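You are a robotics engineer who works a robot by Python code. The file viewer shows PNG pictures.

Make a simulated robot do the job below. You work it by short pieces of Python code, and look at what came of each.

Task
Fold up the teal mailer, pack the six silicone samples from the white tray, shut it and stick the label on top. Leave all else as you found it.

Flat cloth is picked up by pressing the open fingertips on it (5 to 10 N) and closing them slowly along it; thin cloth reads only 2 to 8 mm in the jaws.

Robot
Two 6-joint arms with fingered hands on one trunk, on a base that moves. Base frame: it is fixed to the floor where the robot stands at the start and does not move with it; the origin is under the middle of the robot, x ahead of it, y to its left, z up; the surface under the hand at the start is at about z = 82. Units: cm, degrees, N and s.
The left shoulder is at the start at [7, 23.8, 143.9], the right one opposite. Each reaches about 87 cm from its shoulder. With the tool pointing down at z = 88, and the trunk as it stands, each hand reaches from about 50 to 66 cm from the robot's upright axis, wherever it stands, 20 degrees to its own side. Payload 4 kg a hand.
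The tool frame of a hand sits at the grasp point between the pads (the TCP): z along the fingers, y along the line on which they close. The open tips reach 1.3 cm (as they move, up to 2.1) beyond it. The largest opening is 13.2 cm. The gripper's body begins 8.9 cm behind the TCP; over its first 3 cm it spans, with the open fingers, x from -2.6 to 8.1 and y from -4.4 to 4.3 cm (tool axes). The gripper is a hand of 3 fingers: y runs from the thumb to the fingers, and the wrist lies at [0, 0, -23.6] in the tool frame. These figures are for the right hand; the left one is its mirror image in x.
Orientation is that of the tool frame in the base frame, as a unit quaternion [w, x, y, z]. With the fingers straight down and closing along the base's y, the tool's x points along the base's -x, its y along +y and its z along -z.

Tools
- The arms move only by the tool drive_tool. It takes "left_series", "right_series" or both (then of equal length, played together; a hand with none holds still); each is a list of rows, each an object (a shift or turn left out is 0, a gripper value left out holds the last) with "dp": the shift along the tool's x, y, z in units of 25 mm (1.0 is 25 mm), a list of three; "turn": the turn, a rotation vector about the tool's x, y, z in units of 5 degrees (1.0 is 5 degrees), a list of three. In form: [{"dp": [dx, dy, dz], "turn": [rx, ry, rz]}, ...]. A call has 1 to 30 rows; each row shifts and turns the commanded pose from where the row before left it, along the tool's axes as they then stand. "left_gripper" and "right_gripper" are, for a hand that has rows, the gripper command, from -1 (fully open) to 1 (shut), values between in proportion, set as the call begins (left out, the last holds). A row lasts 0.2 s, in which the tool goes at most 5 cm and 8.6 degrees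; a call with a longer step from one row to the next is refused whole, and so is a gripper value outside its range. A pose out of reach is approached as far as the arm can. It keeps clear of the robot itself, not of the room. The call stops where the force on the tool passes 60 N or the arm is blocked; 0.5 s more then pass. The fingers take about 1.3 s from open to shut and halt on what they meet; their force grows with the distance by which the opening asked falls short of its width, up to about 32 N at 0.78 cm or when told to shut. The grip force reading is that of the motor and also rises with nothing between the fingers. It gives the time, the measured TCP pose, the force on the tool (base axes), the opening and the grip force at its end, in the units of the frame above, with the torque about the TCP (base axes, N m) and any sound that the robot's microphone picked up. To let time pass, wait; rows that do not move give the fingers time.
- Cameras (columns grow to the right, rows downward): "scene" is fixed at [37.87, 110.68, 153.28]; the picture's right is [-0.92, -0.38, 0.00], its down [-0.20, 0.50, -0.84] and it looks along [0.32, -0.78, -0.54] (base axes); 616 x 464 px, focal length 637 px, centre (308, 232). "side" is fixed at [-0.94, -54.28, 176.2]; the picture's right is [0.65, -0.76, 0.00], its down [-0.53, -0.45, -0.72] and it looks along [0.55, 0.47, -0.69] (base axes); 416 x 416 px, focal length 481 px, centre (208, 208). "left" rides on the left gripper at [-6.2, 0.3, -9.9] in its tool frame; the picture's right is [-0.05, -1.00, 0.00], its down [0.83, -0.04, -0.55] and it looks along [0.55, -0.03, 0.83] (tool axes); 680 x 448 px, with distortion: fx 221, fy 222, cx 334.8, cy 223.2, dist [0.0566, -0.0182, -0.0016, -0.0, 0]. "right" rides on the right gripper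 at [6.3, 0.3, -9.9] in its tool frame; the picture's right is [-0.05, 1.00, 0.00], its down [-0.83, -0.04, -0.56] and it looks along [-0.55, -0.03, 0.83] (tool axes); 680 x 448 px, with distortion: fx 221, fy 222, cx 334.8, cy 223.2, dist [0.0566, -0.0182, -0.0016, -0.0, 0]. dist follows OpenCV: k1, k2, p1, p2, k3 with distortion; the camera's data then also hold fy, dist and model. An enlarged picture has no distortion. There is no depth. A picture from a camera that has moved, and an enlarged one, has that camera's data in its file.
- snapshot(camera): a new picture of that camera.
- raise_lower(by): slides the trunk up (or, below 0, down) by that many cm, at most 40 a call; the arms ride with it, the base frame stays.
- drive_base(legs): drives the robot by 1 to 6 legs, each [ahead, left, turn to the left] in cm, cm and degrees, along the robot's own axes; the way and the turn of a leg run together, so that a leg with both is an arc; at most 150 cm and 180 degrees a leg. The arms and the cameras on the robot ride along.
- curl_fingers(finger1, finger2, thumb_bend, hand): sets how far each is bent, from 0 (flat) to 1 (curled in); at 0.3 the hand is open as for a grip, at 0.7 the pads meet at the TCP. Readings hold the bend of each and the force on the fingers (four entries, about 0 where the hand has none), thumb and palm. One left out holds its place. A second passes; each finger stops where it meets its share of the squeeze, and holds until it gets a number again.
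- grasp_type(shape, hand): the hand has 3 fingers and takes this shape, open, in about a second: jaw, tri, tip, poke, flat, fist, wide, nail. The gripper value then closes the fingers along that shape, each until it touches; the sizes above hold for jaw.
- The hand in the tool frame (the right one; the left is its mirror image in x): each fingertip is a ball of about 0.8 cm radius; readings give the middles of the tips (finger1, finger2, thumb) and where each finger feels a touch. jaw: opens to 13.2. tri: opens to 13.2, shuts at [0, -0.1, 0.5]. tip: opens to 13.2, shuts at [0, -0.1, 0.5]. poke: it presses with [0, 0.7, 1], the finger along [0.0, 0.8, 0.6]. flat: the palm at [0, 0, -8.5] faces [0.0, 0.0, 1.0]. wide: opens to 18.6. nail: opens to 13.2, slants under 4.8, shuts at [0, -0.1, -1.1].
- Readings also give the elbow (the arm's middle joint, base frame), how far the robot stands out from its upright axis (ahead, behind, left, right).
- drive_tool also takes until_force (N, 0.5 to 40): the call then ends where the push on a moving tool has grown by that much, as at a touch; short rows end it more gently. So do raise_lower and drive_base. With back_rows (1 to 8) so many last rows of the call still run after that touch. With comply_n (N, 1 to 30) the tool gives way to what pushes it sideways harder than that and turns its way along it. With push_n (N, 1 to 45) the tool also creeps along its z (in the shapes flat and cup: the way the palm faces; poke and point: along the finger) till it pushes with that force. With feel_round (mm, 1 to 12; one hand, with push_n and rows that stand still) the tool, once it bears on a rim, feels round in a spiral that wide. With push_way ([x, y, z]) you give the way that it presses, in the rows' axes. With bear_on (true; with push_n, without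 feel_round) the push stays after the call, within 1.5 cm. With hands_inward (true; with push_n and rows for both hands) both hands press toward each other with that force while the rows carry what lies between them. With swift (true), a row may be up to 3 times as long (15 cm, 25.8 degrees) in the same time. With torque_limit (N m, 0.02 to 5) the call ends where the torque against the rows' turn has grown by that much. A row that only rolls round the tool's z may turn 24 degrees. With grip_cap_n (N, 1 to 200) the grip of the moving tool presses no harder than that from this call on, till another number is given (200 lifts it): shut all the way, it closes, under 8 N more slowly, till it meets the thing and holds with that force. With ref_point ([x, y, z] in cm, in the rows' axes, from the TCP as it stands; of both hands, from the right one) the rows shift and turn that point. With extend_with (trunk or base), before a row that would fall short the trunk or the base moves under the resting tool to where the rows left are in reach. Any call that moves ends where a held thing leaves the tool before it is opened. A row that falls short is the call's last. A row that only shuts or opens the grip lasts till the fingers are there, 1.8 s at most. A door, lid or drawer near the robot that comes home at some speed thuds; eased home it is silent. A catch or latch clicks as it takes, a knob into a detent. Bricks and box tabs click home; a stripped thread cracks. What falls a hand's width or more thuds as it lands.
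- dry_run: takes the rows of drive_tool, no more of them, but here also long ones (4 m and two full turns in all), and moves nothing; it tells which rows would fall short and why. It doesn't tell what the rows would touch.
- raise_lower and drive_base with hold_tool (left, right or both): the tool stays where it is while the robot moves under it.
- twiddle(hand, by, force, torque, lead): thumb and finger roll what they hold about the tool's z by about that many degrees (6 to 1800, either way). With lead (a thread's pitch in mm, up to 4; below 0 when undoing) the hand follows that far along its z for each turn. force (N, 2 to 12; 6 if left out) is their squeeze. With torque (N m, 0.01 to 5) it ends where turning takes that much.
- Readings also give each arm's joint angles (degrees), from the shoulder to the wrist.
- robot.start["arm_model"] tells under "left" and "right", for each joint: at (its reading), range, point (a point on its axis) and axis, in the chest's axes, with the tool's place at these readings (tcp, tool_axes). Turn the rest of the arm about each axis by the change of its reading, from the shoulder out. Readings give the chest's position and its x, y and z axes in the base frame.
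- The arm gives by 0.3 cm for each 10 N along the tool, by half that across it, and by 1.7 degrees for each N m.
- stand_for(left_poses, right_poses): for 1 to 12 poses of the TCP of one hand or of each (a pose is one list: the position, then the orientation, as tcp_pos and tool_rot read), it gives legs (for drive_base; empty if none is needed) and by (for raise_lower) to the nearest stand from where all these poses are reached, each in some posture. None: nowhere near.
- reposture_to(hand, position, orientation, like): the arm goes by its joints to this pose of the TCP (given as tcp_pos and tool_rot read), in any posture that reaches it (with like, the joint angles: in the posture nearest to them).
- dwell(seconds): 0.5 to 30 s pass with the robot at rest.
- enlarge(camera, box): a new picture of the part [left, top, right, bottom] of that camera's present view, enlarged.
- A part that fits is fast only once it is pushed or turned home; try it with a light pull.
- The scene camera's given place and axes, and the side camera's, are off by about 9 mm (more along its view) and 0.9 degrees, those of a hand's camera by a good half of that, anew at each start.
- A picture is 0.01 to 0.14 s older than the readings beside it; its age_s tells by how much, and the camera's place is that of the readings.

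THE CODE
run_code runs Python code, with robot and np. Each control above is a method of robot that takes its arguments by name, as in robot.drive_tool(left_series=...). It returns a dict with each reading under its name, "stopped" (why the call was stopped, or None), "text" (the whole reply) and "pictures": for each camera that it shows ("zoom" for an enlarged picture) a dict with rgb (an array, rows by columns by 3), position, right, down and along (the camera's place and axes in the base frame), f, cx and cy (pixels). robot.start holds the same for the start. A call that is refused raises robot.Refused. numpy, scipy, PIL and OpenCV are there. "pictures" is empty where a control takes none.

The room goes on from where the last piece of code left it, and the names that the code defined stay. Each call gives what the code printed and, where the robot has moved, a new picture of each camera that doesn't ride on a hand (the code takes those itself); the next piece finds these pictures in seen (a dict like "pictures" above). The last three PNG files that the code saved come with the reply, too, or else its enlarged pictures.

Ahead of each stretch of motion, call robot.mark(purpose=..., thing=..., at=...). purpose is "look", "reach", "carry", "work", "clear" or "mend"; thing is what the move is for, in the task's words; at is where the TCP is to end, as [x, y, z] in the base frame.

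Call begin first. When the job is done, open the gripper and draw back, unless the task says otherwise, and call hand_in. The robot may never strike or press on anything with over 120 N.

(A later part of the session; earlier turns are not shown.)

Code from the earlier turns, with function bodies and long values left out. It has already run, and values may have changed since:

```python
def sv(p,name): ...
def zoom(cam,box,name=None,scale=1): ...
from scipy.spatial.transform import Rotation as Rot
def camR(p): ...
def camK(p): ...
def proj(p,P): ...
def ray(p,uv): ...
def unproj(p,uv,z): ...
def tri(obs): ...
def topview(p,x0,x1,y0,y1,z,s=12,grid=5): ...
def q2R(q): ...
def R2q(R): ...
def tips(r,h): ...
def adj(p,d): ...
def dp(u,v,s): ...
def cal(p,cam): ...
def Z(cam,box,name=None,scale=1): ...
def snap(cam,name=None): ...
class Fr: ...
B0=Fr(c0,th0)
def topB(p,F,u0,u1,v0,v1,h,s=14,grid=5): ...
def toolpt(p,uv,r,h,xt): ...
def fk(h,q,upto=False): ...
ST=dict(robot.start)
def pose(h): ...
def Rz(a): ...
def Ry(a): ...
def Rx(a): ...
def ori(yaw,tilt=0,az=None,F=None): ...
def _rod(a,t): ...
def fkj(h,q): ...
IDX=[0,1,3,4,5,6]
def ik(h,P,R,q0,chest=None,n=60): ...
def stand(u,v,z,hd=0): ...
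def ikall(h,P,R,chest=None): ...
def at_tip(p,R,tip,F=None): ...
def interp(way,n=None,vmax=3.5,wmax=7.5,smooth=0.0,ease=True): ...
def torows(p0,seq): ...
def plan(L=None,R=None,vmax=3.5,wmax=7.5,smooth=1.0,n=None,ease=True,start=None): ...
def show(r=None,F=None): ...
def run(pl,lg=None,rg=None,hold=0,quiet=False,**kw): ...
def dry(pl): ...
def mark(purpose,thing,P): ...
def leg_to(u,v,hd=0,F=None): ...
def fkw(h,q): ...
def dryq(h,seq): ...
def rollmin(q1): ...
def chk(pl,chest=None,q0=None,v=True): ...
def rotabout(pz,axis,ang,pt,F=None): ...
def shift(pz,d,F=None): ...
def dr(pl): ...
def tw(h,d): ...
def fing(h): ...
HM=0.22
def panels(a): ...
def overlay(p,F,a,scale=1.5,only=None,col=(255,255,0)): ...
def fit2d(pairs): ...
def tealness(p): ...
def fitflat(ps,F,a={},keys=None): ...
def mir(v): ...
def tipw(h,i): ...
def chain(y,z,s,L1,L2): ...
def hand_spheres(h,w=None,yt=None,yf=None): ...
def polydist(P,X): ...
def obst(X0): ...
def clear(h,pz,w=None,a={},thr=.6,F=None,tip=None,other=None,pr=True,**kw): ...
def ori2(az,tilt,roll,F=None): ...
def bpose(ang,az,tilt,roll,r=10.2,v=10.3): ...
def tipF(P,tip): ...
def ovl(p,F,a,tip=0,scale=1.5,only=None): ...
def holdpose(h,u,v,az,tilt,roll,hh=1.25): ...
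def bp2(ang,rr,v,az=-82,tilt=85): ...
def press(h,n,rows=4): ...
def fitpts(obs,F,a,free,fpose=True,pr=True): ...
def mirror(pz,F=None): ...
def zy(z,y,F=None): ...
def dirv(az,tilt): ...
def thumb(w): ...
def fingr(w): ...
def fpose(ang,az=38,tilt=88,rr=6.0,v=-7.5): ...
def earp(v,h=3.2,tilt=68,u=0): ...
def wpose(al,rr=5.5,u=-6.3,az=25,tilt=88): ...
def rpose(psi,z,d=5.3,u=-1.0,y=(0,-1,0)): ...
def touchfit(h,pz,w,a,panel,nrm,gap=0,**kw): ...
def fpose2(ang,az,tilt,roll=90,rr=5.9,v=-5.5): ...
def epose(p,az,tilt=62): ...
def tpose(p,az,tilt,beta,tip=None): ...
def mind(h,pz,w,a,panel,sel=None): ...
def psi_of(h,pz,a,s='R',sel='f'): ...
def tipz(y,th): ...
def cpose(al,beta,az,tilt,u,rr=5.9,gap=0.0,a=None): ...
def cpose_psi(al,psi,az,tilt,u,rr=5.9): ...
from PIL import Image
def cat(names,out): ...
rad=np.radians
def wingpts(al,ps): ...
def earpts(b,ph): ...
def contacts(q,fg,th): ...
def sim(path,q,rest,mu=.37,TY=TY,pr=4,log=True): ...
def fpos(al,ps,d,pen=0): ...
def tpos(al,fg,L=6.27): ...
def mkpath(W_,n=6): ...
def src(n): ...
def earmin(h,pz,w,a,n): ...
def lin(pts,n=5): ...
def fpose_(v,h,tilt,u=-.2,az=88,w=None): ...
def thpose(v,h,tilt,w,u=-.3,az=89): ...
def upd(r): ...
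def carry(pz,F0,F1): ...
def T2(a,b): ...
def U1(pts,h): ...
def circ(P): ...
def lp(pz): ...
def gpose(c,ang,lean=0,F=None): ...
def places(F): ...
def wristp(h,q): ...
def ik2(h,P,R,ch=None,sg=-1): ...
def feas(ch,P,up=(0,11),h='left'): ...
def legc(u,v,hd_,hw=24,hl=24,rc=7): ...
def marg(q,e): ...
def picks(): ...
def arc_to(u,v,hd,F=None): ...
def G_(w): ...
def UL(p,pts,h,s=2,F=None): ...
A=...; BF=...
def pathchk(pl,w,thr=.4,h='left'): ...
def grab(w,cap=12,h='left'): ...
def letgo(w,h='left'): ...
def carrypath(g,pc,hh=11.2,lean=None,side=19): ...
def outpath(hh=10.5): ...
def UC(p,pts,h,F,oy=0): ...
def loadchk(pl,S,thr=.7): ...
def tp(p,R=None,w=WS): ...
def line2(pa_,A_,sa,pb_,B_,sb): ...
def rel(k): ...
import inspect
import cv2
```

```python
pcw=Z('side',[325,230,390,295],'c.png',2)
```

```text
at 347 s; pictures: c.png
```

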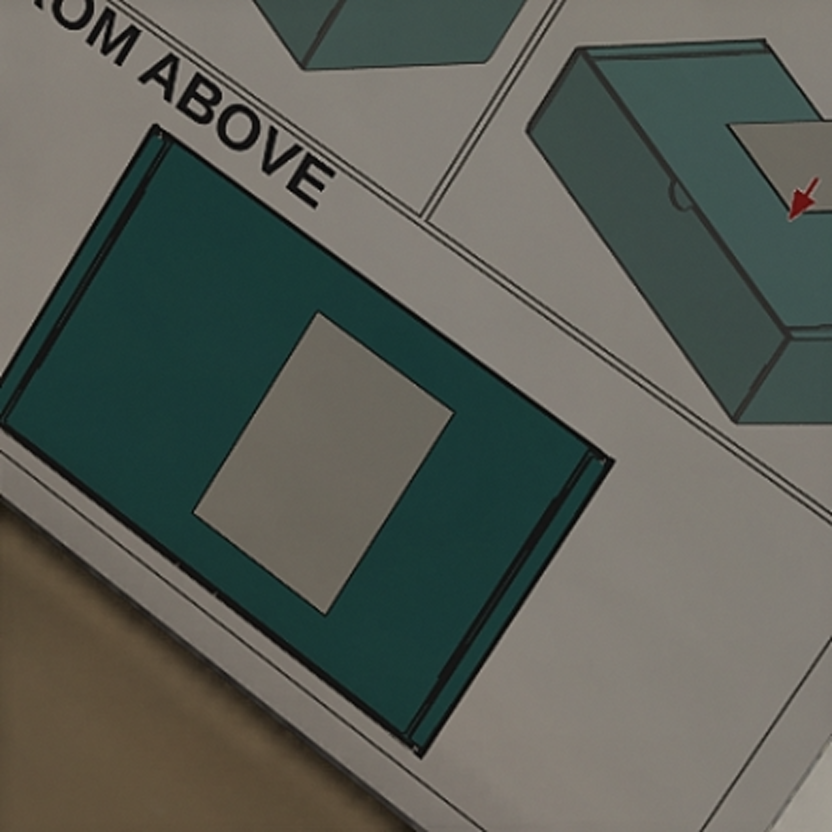

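```python
Hh=cv2.getPerspectiveTransform(np.float32([(156,124),(615,461),(421,757),(-11,412)]),np.float32([(8.3,12.6),(8.3,-12.6),(-8.3,-12.6),(-8.3,12.6)]))
Lc=cv2.perspectiveTransform(np.float32([[(317,312),(454,412),(326,615),(192,512),(197,580)]]),Hh)[0]; print(Lc.round(2),Lc[:4].mean(0))
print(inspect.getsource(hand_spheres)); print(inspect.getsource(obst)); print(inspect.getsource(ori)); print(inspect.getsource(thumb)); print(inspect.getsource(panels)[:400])
```

```text
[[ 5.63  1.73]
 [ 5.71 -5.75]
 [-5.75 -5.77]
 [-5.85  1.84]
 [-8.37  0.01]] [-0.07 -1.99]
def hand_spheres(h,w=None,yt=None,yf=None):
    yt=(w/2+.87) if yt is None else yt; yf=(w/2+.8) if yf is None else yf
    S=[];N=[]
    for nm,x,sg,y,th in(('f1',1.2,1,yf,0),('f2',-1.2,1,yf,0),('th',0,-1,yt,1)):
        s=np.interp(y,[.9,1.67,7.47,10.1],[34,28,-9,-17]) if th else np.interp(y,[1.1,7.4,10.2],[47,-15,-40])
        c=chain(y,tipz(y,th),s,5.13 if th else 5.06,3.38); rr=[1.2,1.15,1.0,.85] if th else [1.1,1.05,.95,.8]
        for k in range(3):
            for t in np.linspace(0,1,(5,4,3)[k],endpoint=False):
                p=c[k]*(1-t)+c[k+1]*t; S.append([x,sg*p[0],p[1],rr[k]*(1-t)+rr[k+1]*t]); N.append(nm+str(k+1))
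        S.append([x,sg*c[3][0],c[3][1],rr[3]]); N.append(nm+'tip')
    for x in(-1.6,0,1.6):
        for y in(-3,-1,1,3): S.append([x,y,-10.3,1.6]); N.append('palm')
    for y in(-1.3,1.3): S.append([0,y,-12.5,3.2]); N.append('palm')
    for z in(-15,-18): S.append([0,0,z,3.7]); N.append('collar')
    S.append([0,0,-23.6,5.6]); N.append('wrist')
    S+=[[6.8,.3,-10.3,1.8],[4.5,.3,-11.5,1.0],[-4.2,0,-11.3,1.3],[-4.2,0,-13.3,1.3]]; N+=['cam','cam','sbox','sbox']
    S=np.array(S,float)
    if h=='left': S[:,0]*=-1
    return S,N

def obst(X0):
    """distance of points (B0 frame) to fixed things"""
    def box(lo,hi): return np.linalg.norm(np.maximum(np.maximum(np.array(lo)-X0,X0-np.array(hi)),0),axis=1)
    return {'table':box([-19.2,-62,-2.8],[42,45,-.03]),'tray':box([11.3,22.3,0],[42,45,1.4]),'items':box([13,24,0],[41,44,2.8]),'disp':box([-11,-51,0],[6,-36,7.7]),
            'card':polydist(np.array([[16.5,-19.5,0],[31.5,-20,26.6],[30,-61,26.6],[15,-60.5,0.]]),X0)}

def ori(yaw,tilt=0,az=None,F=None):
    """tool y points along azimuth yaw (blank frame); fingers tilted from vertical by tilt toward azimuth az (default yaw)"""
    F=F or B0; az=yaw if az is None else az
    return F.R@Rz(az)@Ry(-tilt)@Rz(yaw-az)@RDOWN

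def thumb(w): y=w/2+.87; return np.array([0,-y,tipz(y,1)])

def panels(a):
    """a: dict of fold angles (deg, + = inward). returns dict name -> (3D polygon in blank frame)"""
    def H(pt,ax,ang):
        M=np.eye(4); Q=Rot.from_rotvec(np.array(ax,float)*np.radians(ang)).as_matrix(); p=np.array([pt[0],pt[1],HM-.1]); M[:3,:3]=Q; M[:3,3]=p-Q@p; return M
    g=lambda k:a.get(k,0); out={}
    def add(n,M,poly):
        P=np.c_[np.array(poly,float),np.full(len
at 347 s; pictures: none, as the robot has not moved
```

```python
LABEL_AT=(0.0,-2.0)
def Hm(pt,ax,ang):
    M=np.eye(4); Q=Rot.from_rotvec(np.array(ax,float)*np.radians(ang)).as_matrix(); p=np.array([pt[0],pt[1],HM-.1]); M[:3,:3]=Q; M[:3,3]=p-Q@p; return M
def PM(a):
    g=lambda k:a.get(k,0); Mb=Hm((8.15,0),[0,-1,0],g('b')); Ml=Mb@Hm((15.75,0),[0,-1,0],g('lid'))
    return {'b':Mb,'lid':Ml,'tuck':Ml@Hm((31.65,0),[0,-1,0],g('tuck')),'dfL':Ml@Hm((0,11.4),[1,0,0],g('dfL')),'dfR':Ml@Hm((0,-11.4),[-1,0,0],g('dfR'))}
def Aw(a=None,th=None,**k):
    a=dict(a or A); a.update(k)
    if 'df' in a: a['dfL']=a['dfR']=a.pop('df')
    if th is not None: a['lid']=180-th-a['b']
    return a
def onpanel(a,n,uv,beta,gam=0,F=None,back=0,lead=0):
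    """left hand pinching panel n at blank point uv; z = -u cos(beta) - v sin(beta); fingers on inner face; gam: wrist toward outer face"""
    F=F or BF; M=PM(a)[n]; z=np.array([-np.cos(rad(beta)),-np.sin(rad(beta)),0]); y=np.array([0,0,1.])
    z,y=z*np.cos(rad(gam))+y*np.sin(rad(gam)),y*np.cos(rad(gam))-z*np.sin(rad(gam))
    R=F.R@M[:3,:3]@np.c_[np.cross(y,z),y,z]@Rz(lead); c=F.w((M@np.r_[uv,HM,1])[:3]); return c-R[:,2]*(.45+back),R
def Tp(phi,beta=45,a=None,gam=0,**k): return onpanel(Aw(a,tuck=phi),'tuck',(35.9,8.4),beta,gam,**k)
def Fp(df,th=None,beta=25,gam=0,a=None,**k): return onpanel(Aw(a,th=th,df=df),'dfL',(26.8,16.0),beta,gam,**k)
print(HM,[ (n,BF.l(p[0]).round(1)) for n,p in[('T0',Tp(3)),('T2',Tp(100)),('F0',Fp(3)),('F2',Fp(92)),('L2',Fp(92,45))]])
def standF(d,z,dv=0,dh=0):
    c=BF.w([-d,dv,0]); c[2]=z; return c,BF.th+dh
for d in(52,56,60):
  for z in(132,140,148):
    ch=standF(d,z); print('d',d,'z',z,B0.l(ch[0])[:2].round(1),'leg',round(legc(*B0.l(ch[0])[:2],-16,23,23.5,8),1),end='  ')
    for n,p in[('T0',Tp(3)),('T1',Tp(50)),('T2',Tp(105)),('F0',Fp(3)),('F1',Fp(45)),('F2',Fp(92)),('L1',Fp(92,65)),('L2',Fp(92,45)),('F2g',Fp(92,gam=12)),('L2g',Fp(92,45,gam=12))]:
        q,e=ik2('left',*p,ch); print(n,round(marg(q,e),1),end=' ')
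    print()
print(np.array(ST['chest position']),ST['robot x, y, heading'])
```

```text
0.22 [('T0', array([ 8. ,  8.7, 28.1])), ('T2', array([ 4. ,  8.7, 22.6])), ('F0', array([ 8.2, 16.2, 19.1])), ('F2', array([ 3.7, 11.1, 19.1])), ('L2', array([-2.7, 11.1, 12.4]))]
d 52 z 132 [-40.2  18.3] leg 3.7  T0 1.7 T1 -1.0 T2 12.7 F0 -0.7 F1 3.8 F2 -21.3 L1 -39.8 L2 -32.6 F2g -9.5 L2g -16.8 
d 52 z 140 [-40.2  18.3] leg 3.7  T0 1.9 T1 4.6 T2 11.9 F0 -0.8 F1 6.8 F2 -17.7 L1 -25.7 L2 -19.3 F2g -7.5 L2g -8.8 
d 52 z 148 [-40.2  18.3] leg 3.7  T0 -2.7 T1 10.9 T2 11.4 F0 -3.8 F1 6.6 F2 -13.0 L1 -15.9 L2 -10.6 F2g -4.6 L2g -3.1 
d 56 z 132 [-44.   19.4] leg 4.5  T0 3.5 T1 0.3 T2 12.3 F0 0.3 F1 7.8 F2 -14.2 L1 -29.5 L2 -25.7 F2g -4.7 L2g -12.2 
d 56 z 140 [-44.   19.4] leg 4.5  T0 -0.5 T1 5.6 T2 11.7 F0 -2.4 F1 8.6 F2 -12.6 L1 -20.2 L2 -15.4 F2g -4.1 L2g -5.9 
d 56 z 148 [-44.   19.4] leg 4.5  T0 -4.8 T1 11.8 T2 10.5 F0 -4.1 F1 8.5 F2 -9.8 L1 -13.0 L2 -8.5 F2g -2.5 L2g -1.7 
d 60 z 132 [-47.9  20.5] leg 6.4  T0 0.1 T1 1.8 T2 11.9 F0 -2.0 F1 12.0 F2 -8.5 L1 -22.3 L2 -20.0 F2g -0.7 L2g -8.7 
d 60 z 140 [-47.9  20.5] leg 6.4  T0 -4.0 T1 7.0 T2 11.6 F0 -4.9 F1 10.8 F2 -7.7 L1 -15.9 L2 -12.4 F2g -0.6 L2g -4.1 
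d 60 z 148 [-47.9  20.5] leg 6.4  T0 1.0 T1 12.7 T2 1.8 F0 -55.1 F1 10.5 F2 -5.6 L1 -10.4 L2 -7.1 F2g 0.6 L2g -0.8 
[ 27.62  52.98 137.87] [27.11, 52.98, -53.2]
at 347 s; pictures: none, as the robot has not moved
```

```python
print([ (j['range']) for j in robot.start['arm_model']['left']['joints']] if 'joints' in robot.start['arm_model']['left'] else robot.start['arm_model']['left'])
for d,z in((56,140),(60,146),(65,140)):
    ch=standF(d,z); print(d,z)
    for n,p in[('T0',Tp(3)),('T1',Tp(50)),('T2',Tp(105)),('F0',Fp(3)),('F1',Fp(45)),('F2',Fp(92)),('L1',Fp(92,65)),('L2',Fp(92,45)),('F2g',Fp(92,gam=20)),('L1g',Fp(92,65,gam=20)),('L2g',Fp(92,45,gam=20))]:
        q,e=ik2('left',*p,ch); print('  ',n,round(marg(q,e),1),q[IDX].round(),'rollmin',round(float(rollmin(q[0]))),'wrist',BF.l(p[0]-23.6*p[1][:,2]).round(0))
```

```text
{'at': [4.29, 29.46, 0.0, 113.74, 32.66, -114.62, 102.58], 'range': [[-66.0, 170.0], [-23.0, 147.0], [0.0, 0.0], [2.0, 144.0], [-164.0, 164.0], [-115.0, 115.0], [-172.0, 172.0]], 'point': [[6.62, 16.66, 0.08], [6.62, 23.64, 0.08], [7.27, 28.37, -8.26], [11.76, 39.43, -27.5], [22.09, 38.77, -25.54], [41.08, 34.52, -16.53], [41.11, 34.52, -22.03]], 'axis': [[0.0, -1.0, -0.0009], [0.997, -0.0001, 0.0773], [0.0, 0.0, 0.0], [0.038, -0.8702, -0.4912], [-0.8855, 0.1984, -0.4201], [-0.2179, -0.976, -0.0018], [-0.0042, -0.0009, 1.0]], 'slides': [False, False, False, False, False, False, False], 'tcp': [41.18, 34.54, -40.16], 'tool_axes': [[-1.0, 0.0001, -0.0042], [0.0001, 1.0, 0.0009], [0.0042, 0.0009, -1.0]]}
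56 140
   T0 -0.5 [  46.    2.   62.   48. -100. -171.] rollmin -17 wrist [ 7. 25. 45.]
   T1 5.6 [ 14.   3.  98.  52. -69. 159.] rollmin -10 wrist [-8. 25. 37.]
   T2 11.7 [  7.   2.  71. 117. -52.  54.] rollmin -10 wrist [-12.  25.  18.]
   F0 -2.4 [  45.    3.   55.   27.  -98. -175.] rollmin -17 wrist [ 7. 26. 41.]
   F1 8.6 [  26.   -3.   87.   15.  -93. -131.] rollmin -12 wrist [-2. 22. 40.]
   F2 -12.6 [ 19. -23.  93. -23. -86. -89.] rollmin -10 wrist [-7. 11. 40.]
   L1 -20.2 [ -8. -30. 106. -22. -47. -98.] rollmin -10 wrist [-18.  11.  31.]
   L2 -15.4 [ -18.  -24.   97.  -11.   -9. -101.] rollmin -9 wrist [-25.  11.  20.]
   F2g 1.9 [ 18.  -8.  95.  11. -87. -90.] rollmin -10 wrist [-6. 19. 39.]
   L1g -1.0 [  -5.  -10.  107.   16.  -55. -106.] rollmin -10 wrist [-18.  19.  30.]
   L2g 0.8 [ -15.   -9.   98.   52.  -24. -146.] rollmin -9 wrist [-24.  19.  20.]
60 146
   T0 -1.7 [ 58.   2.  28.  46. -85. 173.] rollmin -19 wrist [ 7. 25. 45.]
   T1 11.5 [ 19.   2.  79.  56. -62. 147.] rollmin -10 wrist [-8. 25. 37.]
   T2 8.1 [ 23.   2.  36. 126. -62.  35.] rollmin -11 wrist [-12.  25.  18.]
   F0 -55.2 [ 53.   2.  31.  27. -83. 178.] rollmin -18 wrist [ 7. 26. 41.]
   F1 10.5 [  31.   -2.   67.   15.  -80. -134.] rollmin -13 wrist [-2. 22. 40.]
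   F2 -6.2 [ 24. -17.  75. -19. -74. -83.] rollmin -11 wrist [-7. 11. 40.]
   L1 -11.7 [  1. -21.  89. -23. -40. -87.] rollmin -10 wrist [-18.  11.  31.]
   L2 -8.3 [ -6. -18.  77. -95.  -5. -10.] rollmin -10 wrist [-25.  11.  20.]
   F2g 4.8 [ 23.  -6.  77.  13. -74. -92.] rollmin -11 wrist [-6. 19. 39.]
   L1g 2.0 [   2.   -8.   89.   21.  -44. -109.] rollmin -10 wrist [-18.  19.  30.]
   L2g -0.9 [  -5.   -6.   77.   78.  -18. -172.] rollmin -10 wrist [-24.  19.  20.]
65 140
   T0 -56.4 [ 77.   1.   2.  46. -81. 168.] rollmin -20 wrist [ 7. 25. 45.]
   T1 9.3 [ 30.   2.  74.  54. -65. 151.] rollmin -13 wrist [-8. 25. 37.]
   T2 9.8 [ 28.   2.  41. 121. -56.  45.] rollmin -12 wrist [-12.  25.  18.]
   F0 -58.6 [  59.    2.   31.   26.  -89. -179.] rollmin -19 wrist [ 7. 26. 41.]
   F1 14.2 [  44.   -2.   57.   16.  -82. -134.] rollmin -16 wrist [-2. 22. 40.]
   F2 -1.8 [ 36. -16.  68. -17. -79. -82.] rollmin -14 wrist [-7. 11. 40.]
   L1 -11.5 [ 10. -21.  88. -23. -49. -87.] rollmin -10 wrist [-18.  11.  31.]
   L2 -9.6 [ -1. -19.  82. -35. -12. -72.] rollmin -10 wrist [-25.  11.  20.]
   F2g 8.0 [ 35.  -6.  70.  14. -78. -90.] rollmin -14 wrist [-6. 19. 39.]
   L1g 2.0 [  11.   -7.   89.   17.  -52. -104.] rollmin -10 wrist [-18.  19.  30.]
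   L2g 2.7 [   1.   -7.   82.   49.  -22. -142.] rollmin -10 wrist [-24.  19.  20.]
at 347 s; pictures: none, as the robot has not moved
```

```python
def Tp(phi,beta=45,a=None,gam=0,lead=0,uv=(35.9,8.4),**k): return onpanel(Aw(a,tuck=phi),'tuck',uv,beta,gam,lead=180+lead,**k)
def Fp(df,th=None,beta=15,gam=0,a=None,lead=0,uv=(27.0,16.0),**k): return onpanel(Aw(a,th=th,df=df),'dfL',uv,beta,gam,lead=180+lead,**k)
def PS(b=15,g=18): return [('T0',Tp(3)),('T1',Tp(50)),('T2',Tp(110)),('F0',Fp(3,beta=b)),('F1',Fp(45,beta=b,gam=g/2)),('F2',Fp(90,beta=b,gam=g)),('L0',Fp(90,75,beta=b,gam=g)),('L1',Fp(90,60,beta=b,gam=g)),('L2',Fp(90,45,beta=b,gam=g)),('L3',Fp(90,36,beta=b,gam=g))]
for b,g in((15,18),(5,18),(5,21)):
  print('beta',b,'gam',g)
  for d in(54,57,60):
    for z in(134,140,146):
      ch=standF(d,z); print('  d',d,'z',z,end='  ')
      for n,p in PS(b,g):
        q,e=ik2('left',*p,ch); print(n,round(marg(q,e),1),end=' ')
      print()
ch=standF(57,142)
for n,p in PS(8,19):
    q,e=ik2('left',*p,ch); print('  ',n,round(marg(q,e),1),q[IDX].round(),'wrist',BF.l(p[0]-23.6*p[1][:,2]).round(0))
```

```text
beta 15 gam 18
  d 54 z 134  T0 5.2 T1 13.5 T2 12.1 F0 1.2 F1 -0.8 F2 2.8 L0 -2.9 L1 -5.6 L2 -5.2 L3 -3.9 
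  d 54 z 140  T0 10.6 T1 13.0 T2 11.7 F0 9.5 F1 7.6 F2 2.6 L0 -1.3 L1 -2.7 L2 -1.9 L3 -0.8 
  d 54 z 146  T0 16.8 T1 12.5 T2 11.0 F0 13.7 F1 9.9 F2 2.9 L0 0.2 L1 -0.4 L2 0.8 L3 1.9 
  d 57 z 134  T0 8.5 T1 13.9 T2 11.9 F0 6.5 F1 3.3 F2 5.0 L0 -0.8 L1 -3.5 L2 -3.2 L3 -1.8 
  d 57 z 140  T0 14.1 T1 12.8 T2 11.5 F0 13.1 F1 11.5 F2 4.6 L0 -0.0 L1 -1.4 L2 -0.6 L3 0.7 
  d 57 z 146  T0 12.4 T1 12.2 T2 8.7 F0 9.4 F1 12.0 F2 4.8 L0 1.2 L1 0.5 L2 1.4 L3 2.4 
  d 60 z 134  T0 11.9 T1 14.4 T2 11.7 F0 9.9 F1 8.1 F2 7.4 L0 1.5 L1 -1.9 L2 -1.8 L3 -0.7 
  d 60 z 140  T0 9.8 T1 13.4 T2 12.0 F0 6.7 F1 14.5 F2 6.8 L0 1.7 L1 -0.2 L2 0.3 L3 1.3 
  d 60 z 146  T0 5.3 T1 12.8 T2 -50.5 F0 -54.2 F1 11.7 F2 6.8 L0 2.3 L1 1.4 L2 2.0 L3 2.9 
beta 5 gam 18
  d 54 z 134  T0 5.2 T1 13.5 T2 12.1 F0 -0.1 F1 -5.0 F2 -1.0 L0 -0.4 L1 -4.5 L2 -5.3 L3 -4.6 
  d 54 z 140  T0 10.6 T1 13.0 T2 11.7 F0 8.4 F1 3.4 F2 5.2 L0 -0.1 L1 -2.2 L2 -2.2 L3 -1.5 
  d 54 z 146  T0 16.8 T1 12.5 T2 11.0 F0 9.5 F1 8.7 F2 5.3 L0 1.1 L1 -0.2 L2 0.2 L3 1.2 
  d 57 z 134  T0 8.5 T1 13.9 T2 11.9 F0 5.6 F1 -0.1 F2 2.9 L0 2.0 L1 -2.6 L2 -3.5 L3 -2.6 
  d 57 z 140  T0 14.1 T1 12.8 T2 11.5 F0 11.8 F1 8.4 F2 7.6 L0 2.0 L1 -0.8 L2 -1.0 L3 -0.1 
  d 57 z 146  T0 12.4 T1 12.2 T2 8.7 F0 9.0 F1 11.5 F2 7.5 L0 2.5 L1 0.8 L2 1.0 L3 1.8 
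  d 60 z 134  T0 11.9 T1 14.4 T2 11.7 F0 9.2 F1 6.3 F2 7.3 L0 4.1 L1 -1.0 L2 -2.0 L3 -1.4 
  d 60 z 140  T0 9.8 T1 13.4 T2 12.0 F0 5.8 F1 10.1 F2 10.1 L0 4.0 L1 0.3 L2 0.0 L3 0.7 
  d 60 z 146  T0 5.3 T1 12.8 T2 -50.5 F0 -52.3 F1 5.0 F2 10.1 L0 4.4 L1 1.6 L2 1.7 L3 2.3 
beta 5 gam 21
  d 54 z 134  T0 5.2 T1 13.5 T2 12.1 F0 -0.1 F1 -5.3 F2 -0.1 L0 2.3 L1 -0.9 L2 -1.5 L3 -1.0 
  d 54 z 140  T0 10.6 T1 13.0 T2 11.7 F0 8.4 F1 3.1 F2 6.9 L0 2.3 L1 0.7 L2 0.8 L3 1.3 
  d 54 z 146  T0 16.8 T1 12.5 T2 11.0 F0 9.5 F1 9.5 F2 6.9 L0 3.2 L1 2.2 L2 2.6 L3 3.3 
  d 57 z 134  T0 8.5 T1 13.9 T2 11.9 F0 5.6 F1 -0.2 F2 3.6 L0 4.2 L1 0.5 L2 -0.2 L3 0.4 
  d 57 z 140  T0 14.1 T1 12.8 T2 11.5 F0 11.8 F1 8.3 F2 9.1 L0 4.1 L1 1.8 L2 1.6 L3 2.3 
  d 57 z 146  T0 12.4 T1 12.2 T2 8.7 F0 9.0 F1 11.4 F2 9.0 L0 4.4 L1 2.9 L2 3.1 L3 3.7 
  d 60 z 134  T0 11.9 T1 14.4 T2 11.7 F0 9.2 F1 6.4 F2 8.0 L0 6.1 L1 1.6 L2 1.0 L3 1.4 
  d 60 z 140  T0 9.8 T1 13.4 T2 12.0 F0 5.8 F1 9.2 F2 11.4 L0 5.9 L1 2.6 L2 2.4 L3 2.9 
  d 60 z 146  T0 5.3 T1 12.8 T2 -50.5 F0 -52.3 F1 2.9 F2 11.4 L0 6.1 L1 3.6 L2 3.7 L3 4.1 
   T0 14.4 [ 47.   2.  55.  47. -97.   5.] wrist [ 7. 25. 45.]
   T1 12.5 [ 15.   3.  93.  53. -67. -25.] wrist [-8. 25. 37.]
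   T2 11.4 [  14.    2.   56.  125.  -59. -141.] wrist [-11.  25.  16.]
   F0 12.0 [ 49.  -4.  48.   5. -95.   7.] wrist [ 8. 19. 43.]
   F1 11.7 [  43.   -4.   59.    9. -101.   49.] wrist [ 5. 20. 42.]
   F2 7.1 [ 32.  -6.  75.  14. -97.  94.] wrist [ 0. 19. 41.]
   L0 2.1 [ 17.  -8.  93.  11. -87.  89.] wrist [-7. 19. 38.]
   L1 0.4 [  2.  -9. 102.  13. -68.  80.] wrist [-15.  19.  33.]
   L2 0.6 [ -9.  -9. 100.  22. -43.  66.] wrist [-21.  19.  26.]
   L3 1.5 [-12.  -8.  94.  38. -28.  48.] wrist [-23.  19.  21.]
at 347 s; pictures: none, as the robot has not moved
```

```python
tg=B0.l(BF.w([-57,0,0])); print(tg)
leg=arc_to(tg[0],tg[1],-16.0); print(leg)
x0,y0,h0=ST['robot x, y, heading']
def along(leg,t):
    a,b,th=leg; s=np.sinc(rad(th*t)/2/np.pi); d=Rz(h0+th*t/2)[:2,:2]@np.array([a,b])*t*s; return np.array([x0+d[0],y0+d[1],0]),h0+th*t
def ride(pz,leg,t,dz=0):
    c,hd=along(leg,t); Q=Rz(hd-h0); return c+Q@(pz[0]-[x0,y0,0])+[0,0,dz],Q@pz[1]
up=shift(pose('left'),[-1.5,0,5.5])
for t in np.linspace(0,1,7):
    c,hd=along(leg,t); b=B0.l(c); L=ride(up,leg,t,6.3); Rr=ride(pose('right'),leg,t,6.3)
    print(b[:2].round(1),round(hd-B0.th),'leg',round(legc(b[0],b[1],hd-B0.th,23,23.5,8),1),BF.l(L[0]).round(1),BF.l(Rr[0]).round(1),clear('left',L,5.9,A,thr=2.5,pr=False),clear('right',Rr,0,A,thr=3,pr=False))
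```

```text
[-44.98  19.63   0.  ]
[2.8149109770507197, -7.950162301908883, 30.044383610401056]
[-43.3  27.8] -46 leg 3.7 [ 0.5  4.  15.5] [-28.8 -36.9  21.8] {} {}
[-43.9  26.5] -41 leg 4.1 [ 0.5  7.7 15.5] [-25.2 -35.6  21.8] {} {}
[-44.3  25.2] -36 leg 4.4 [ 0.1 11.4 15.5] [-21.7 -34.   21.8] {} {}
[-44.7  23.8] -31 leg 4.4 [-0.6 15.1 15.5] [-18.3 -32.1  21.8] {} {}
[-44.9  22.4] -26 leg 4.5 [-1.6 18.6 15.5] [-15.2 -29.9  21.8] {} {}
[-45.  21.] -21 leg 4.6 [-2.9 22.1 15.5] [-12.2 -27.4  21.8] {} {}
[-45.   19.6] -16 leg 4.9 [-4.5 25.4 15.5] [ -9.4 -24.7  21.8] {} {}
at 347 s; pictures: none, as the robot has not moved
```

```python
mark('clear','green silicone sample',up[0])
pl=plan(L=[up],vmax=3); pathchk(pl,5.9); r=run(pl,quiet=True)
mark('reach','tuck flap of the teal mailer',Tp(3)[0])
r=upd(robot.raise_lower(by=6.3)); print(r['stopped'])
r=upd(robot.drive_base(legs=[leg])); show(r)
print(B0.l(np.r_[ST['robot x, y, heading'][:2],82]),ST['robot x, y, heading'][2]-B0.th,ST['chest position'])
pa=Z('side',[120,55,270,225],None,2); pb=Z('scene',[165,85,405,345],None,2)
Image.fromarray(np.array(ovl(pa,BF,A,scale=2))).save('a.png'); Image.fromarray(np.array(ovl(pb,BF,A,scale=2))).save('b.png')
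```

```text
None
stopped: None | ['time: 351.3']
left tcp [-4.21 25.44 15.21] z [ 0.04  0.02 -1.  ] y [ 0.51 -0.86  0.  ] F [-0.16  0.37  1.2 ] w 5.88 gf 0.0 ff [0.1, 0.0, 0.1, 0.0, 0.0, 0.1]
    tips [[-3.39, 21.64, 14.7], [-1.29, 22.9, 14.67], [-6.15, 28.85, 14.8]] q [19.0, 1.0, 88.0, 0.0, -104.0, -60.0]
right tcp [ -9.3  -24.86  21.67] z [ 0.3   0.44 -0.85] y [0.16 0.85 0.5 ] F [-1.08 -0.03 -0.1 ] w 0.0 gf 32.5 ff [0.0, 0.0, 0.0, 0.0, 0.0, 0.0]
    tips [[-10.38, -24.62, 21.24], [-8.1, -25.19, 21.67], [-9.25, -24.58, 22.01]] q [0.0, 30.0, 111.0, 54.0, -85.0, -63.0]
[-44.92  19.72   0.  ] -16.344383610401053 [24.97, 45.34, 144.21]
at 351 s; pictures: scene, side, a.png, b.png
```

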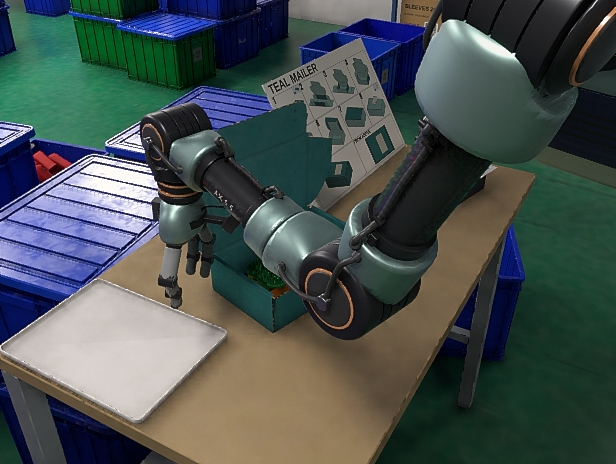

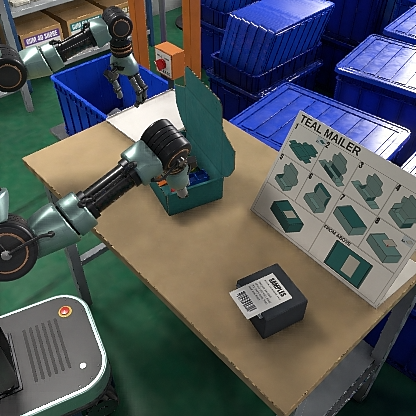

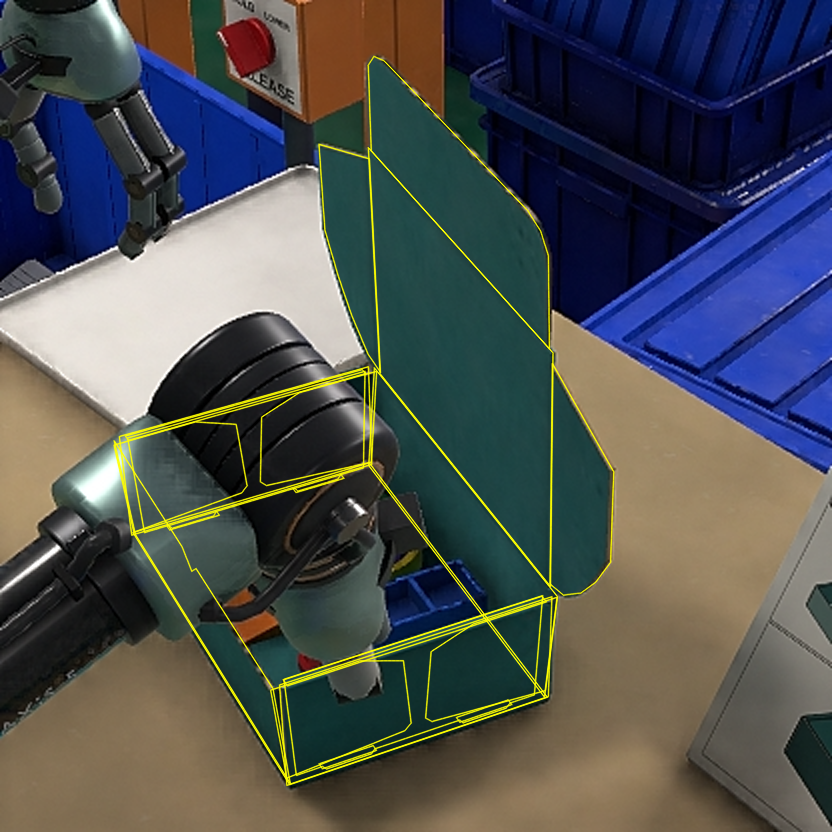

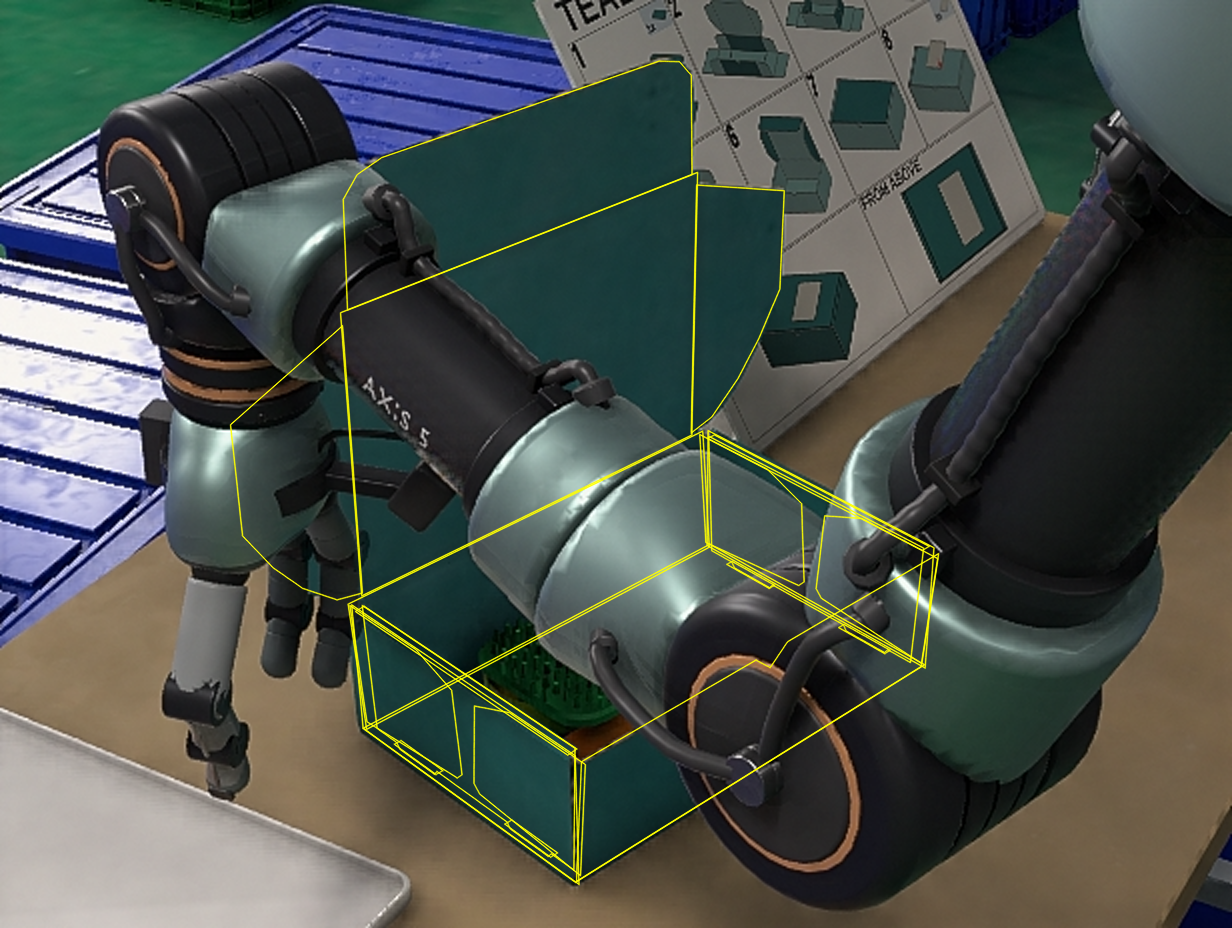

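```python
def both(ws,**k): return plan(L=ws,R=[mirror(w) for w in ws],**k)
def pchk(pl,w,a,thr=.5,skip=('table','base','tray','items')):
    for h in pl:
        for i,pz in enumerate(pl[h]):
            aa=a(i) if callable(a) else a; ww=w[h] if isinstance(w,dict) else w
            oh='left' if h=='right' else 'right'; op=(pl[oh][i] if oh in pl else pose(oh)); ow=(w.get(oh,0) if isinstance(w,dict) else w)
            o={k:v for k,v in clear(h,pz,ww,aa,pr=False,thr=thr,other=(op,ow)).items() if k not in skip}
            if o: print('   ',h,i,o)
T0=Tp(1); Tb=Tp(1,back=5)
mid=(BF.w([4,19,30]),Rot.from_matrix([pose('left')[1],Tb[1]]).mean(weights=[.3,.7]).as_matrix())
midR=(BF.w([4,-19,31]),Rot.from_matrix([pose('right')[1],mirror(Tb)[1]]).mean(weights=[.3,.7]).as_matrix())
pl=plan(L=[mid,Tb,T0],R=[midR,mirror(Tb),mirror(T0)],smooth=1.2); q=chk(pl); pchk(pl,3.0,A); dr(pl)
pl2=both([Tp(x) for x in np.linspace(5,112,12)],start={'left':T0,'right':mirror(T0)}); chk(pl2,q0=q)
n=len(pl2['left']); pchk(pl2,0,lambda i:Aw(tuck=112*(i+1)/n),thr=.7,skip=('tuck','table'))
```

```text
left rows 14 bad [] rollmargin 13.0 maxstep 6 end [ 48.   2.  51.  47. -95.   4.] min [  21.    2.   51.    3. -113.  -57.] max [ 48.   9.  85.  49. -95.   5.]
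right rows 14 bad [] rollmargin 19.0 maxstep 6 end [ 48.   2.  50.  46. -95.   3.] min [   3.    2.   50.   46. -107.  -60.] max [ 49.  27. 109.  52. -88.   4.]
dry {}
left rows 16 bad [] rollmargin 11.2 maxstep 18 end [  17.    2.   45.  129.  -64. -150.] min [   5.    2.   45.   47.  -94. -150.] max [ 44.   3.  91. 129. -45.   3.]
right rows 16 bad [] rollmargin 11.3 maxstep 17 end [  18.    2.   44.  129.  -65. -150.] min [   5.    2.   44.   47.  -95. -150.] max [ 45.   3.  91. 129. -46.   3.]
at 351 s; pictures: scene, side
```

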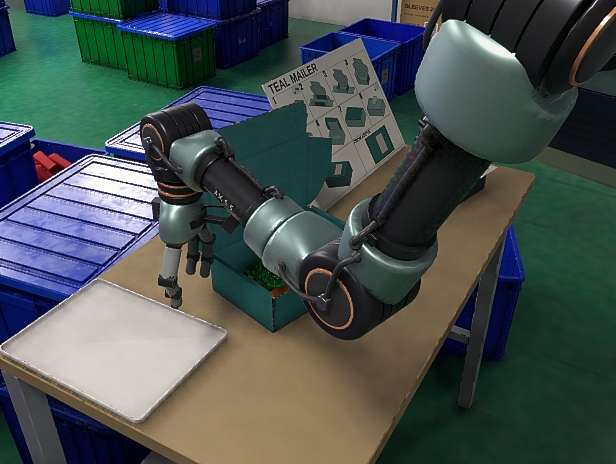

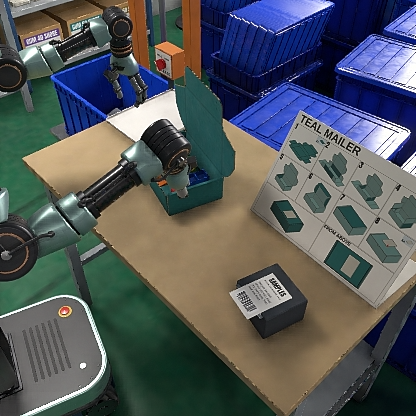

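```python
mark('reach','tuck flap of the teal mailer',T0[0])
r=run(pl,lg=G_(3.0),rg=G_(3.0),grip_cap_n=200)
pL=snap('left'); pR=snap('right')
Image.fromarray(np.vstack([pL['rgb'],pR['rgb']])).save('l.png')
pb=Z('scene',[165,60,405,300],None,1.6); Image.fromarray(np.array(ovl(pb,BF,A,scale=1.6))).save('b.png')
for h in('left','right'): print(h,ST[h+'_wrist_force'],[ST[k] for k in ST if k.startswith(h) and 'torque' in k])
```

```text
stopped: None | ['time: 355.2', "left joints allow a turn about the tool's z of: [170.0, -160.0]", "right joints allow a turn about the tool's z of: [160.0, -170.0]"]
left tcp [ 8.22  8.73 28.06] z [ 0.03 -0.71 -0.71] y [1.   0.   0.04] F [0.14 0.17 0.4 ] w 2.96 gf 0.1 ff [0.0, 0.0, 0.0, 0.1, 0.0, 0.0]
    tips [[10.41, 7.5, 28.59], [10.41, 9.17, 26.88], [5.86, 8.43, 27.73]] q [47.0, 2.0, 53.0, 47.0, -96.0, 5.0]
right tcp [ 8.37 -8.57 28.04] z [ 0.02  0.7  -0.71] y [1.   0.   0.04] F [-0.31  0.74 -0.3 ] w 2.96 gf 0.1 ff [0.0, 0.0, 0.1, 0.0, 0.1, 0.0]
    tips [[10.63, -7.44, 28.61], [10.56, -8.99, 26.94], [5.99, -8.33, 27.62]] q [47.0, 2.0, 52.0, 46.0, -96.0, 4.0]
left [0.2, 0.1, 0.4] [[-0.01, 0.05, 0.01]]
right [0.0, 0.8, -0.3] [[-0.03, 0.02, -0.01]]
at 355 s; pictures: scene, side, l.png, b.png
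```

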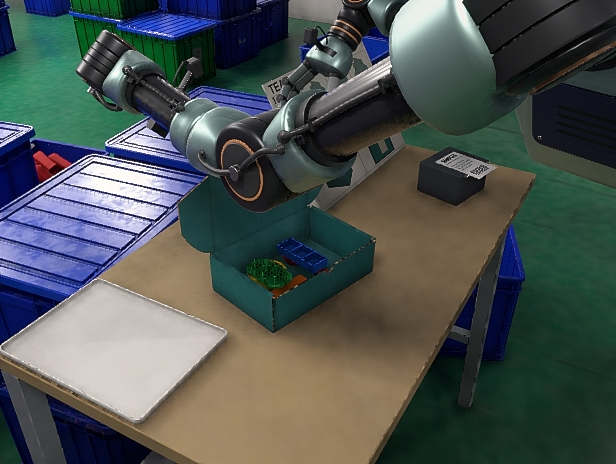

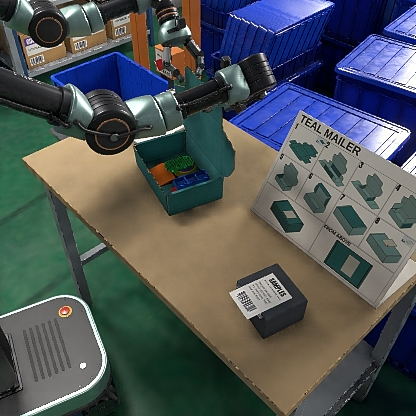

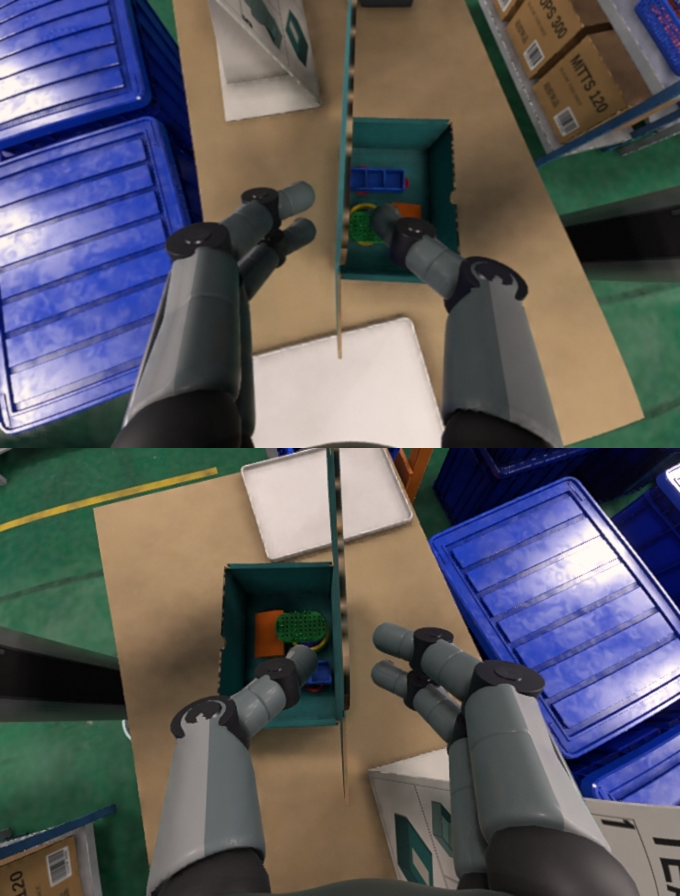

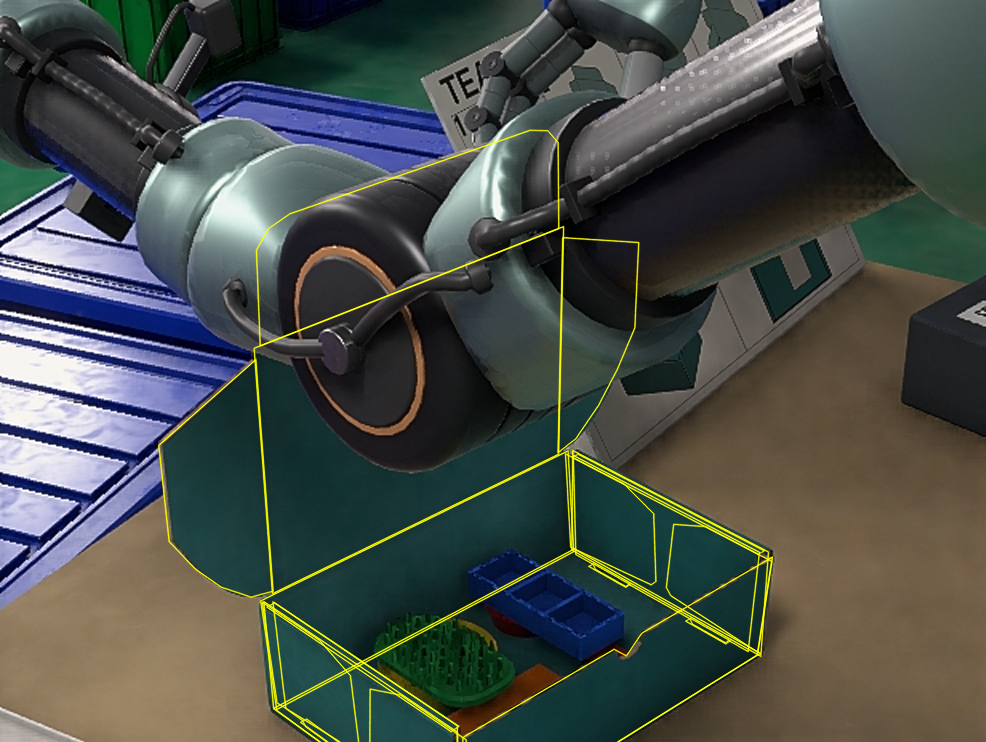

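```python
TK=[k for k in ST if k.startswith('left') and 'torque' in k][0][5:]; print(TK)
def wr(pt=None):
    Ft=np.zeros(3); Mt=np.zeros(3); o=[]
    for h in('left','right'):
        f=BF.R.T@np.array(ST[h+'_wrist_force']); m=BF.R.T@np.array(ST[h+'_'+TK]); p=BF.l(pose(h)[0])
        o.append(f'{h[0]} F{f.round(1)} M{m.round(2)} w{ST[h+"_gripper_width"]} ff{np.round(ST[h+"_finger forces"])[[0,1,4]]}')
        Ft+=f; Mt+=m+np.cross((p-(p if pt is None else np.array(pt)))/100,f)
    print('\n'.join(o),'\n  sum F',Ft.round(1),'M',Mt.round(2))
mark('work','tuck flap of the teal mailer',Tp(100)[0])
r=upd(robot.drive_tool(left_series=[{'dp':[0,0,0]}],right_series=[{'dp':[0,0,0]}],left_gripper=1,right_gripper=1))
cre=panels(A)['tuck'][0]*[1,0,1]; print(cre); wr(cre)
r=run(both([shift(Tp(x),[0,0,-.04]) for x in(8,16,24,32)],wmax=6.5),quiet=True); print(r['stopped']); wr(cre)
pL=snap('left'); pR=snap('right')
Image.fromarray(np.vstack([pL['rgb'],pR['rgb']])).save('l.png')
pb=Z('scene',[165,60,405,345],None,1.6); Image.fromarray(np.array(ovl(pb,BF,Aw(tuck=32),scale=1.6))).save('b.png')
pa=Z('side',[120,55,270,225],None,2); Image.fromarray(np.array(ovl(pa,BF,Aw(tuck=32),scale=2))).save('a.png')
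```

```text
torque
[ 8.33 -0.   23.59]
l F[ 0.7 -1.9  1.1] M[ 0.03 -0.01  0.03] w0.04 ff[14. 15. 29.]
r F[-0.2  2.3  0.4] M[ 0.03  0.03 -0.01] w0.0 ff[14. 15. 30.] 
  sum F [0.5 0.4 1.5] M [ 0.1   0.05 -0.06]
None
l F[-0.2 -3.   1.9] M[-0.06  0.13  0.07] w0.04 ff[19. 13. 32.]
r F[-0.3  2.4  3. ] M[ 0.08  0.14 -0.06] w0.0 ff[18. 14. 32.] 
  sum F [-0.5 -0.6  4.9] M [-0.05  0.38  0.02]
at 360 s; pictures: scene, side, l.png, b.png, a.png
```

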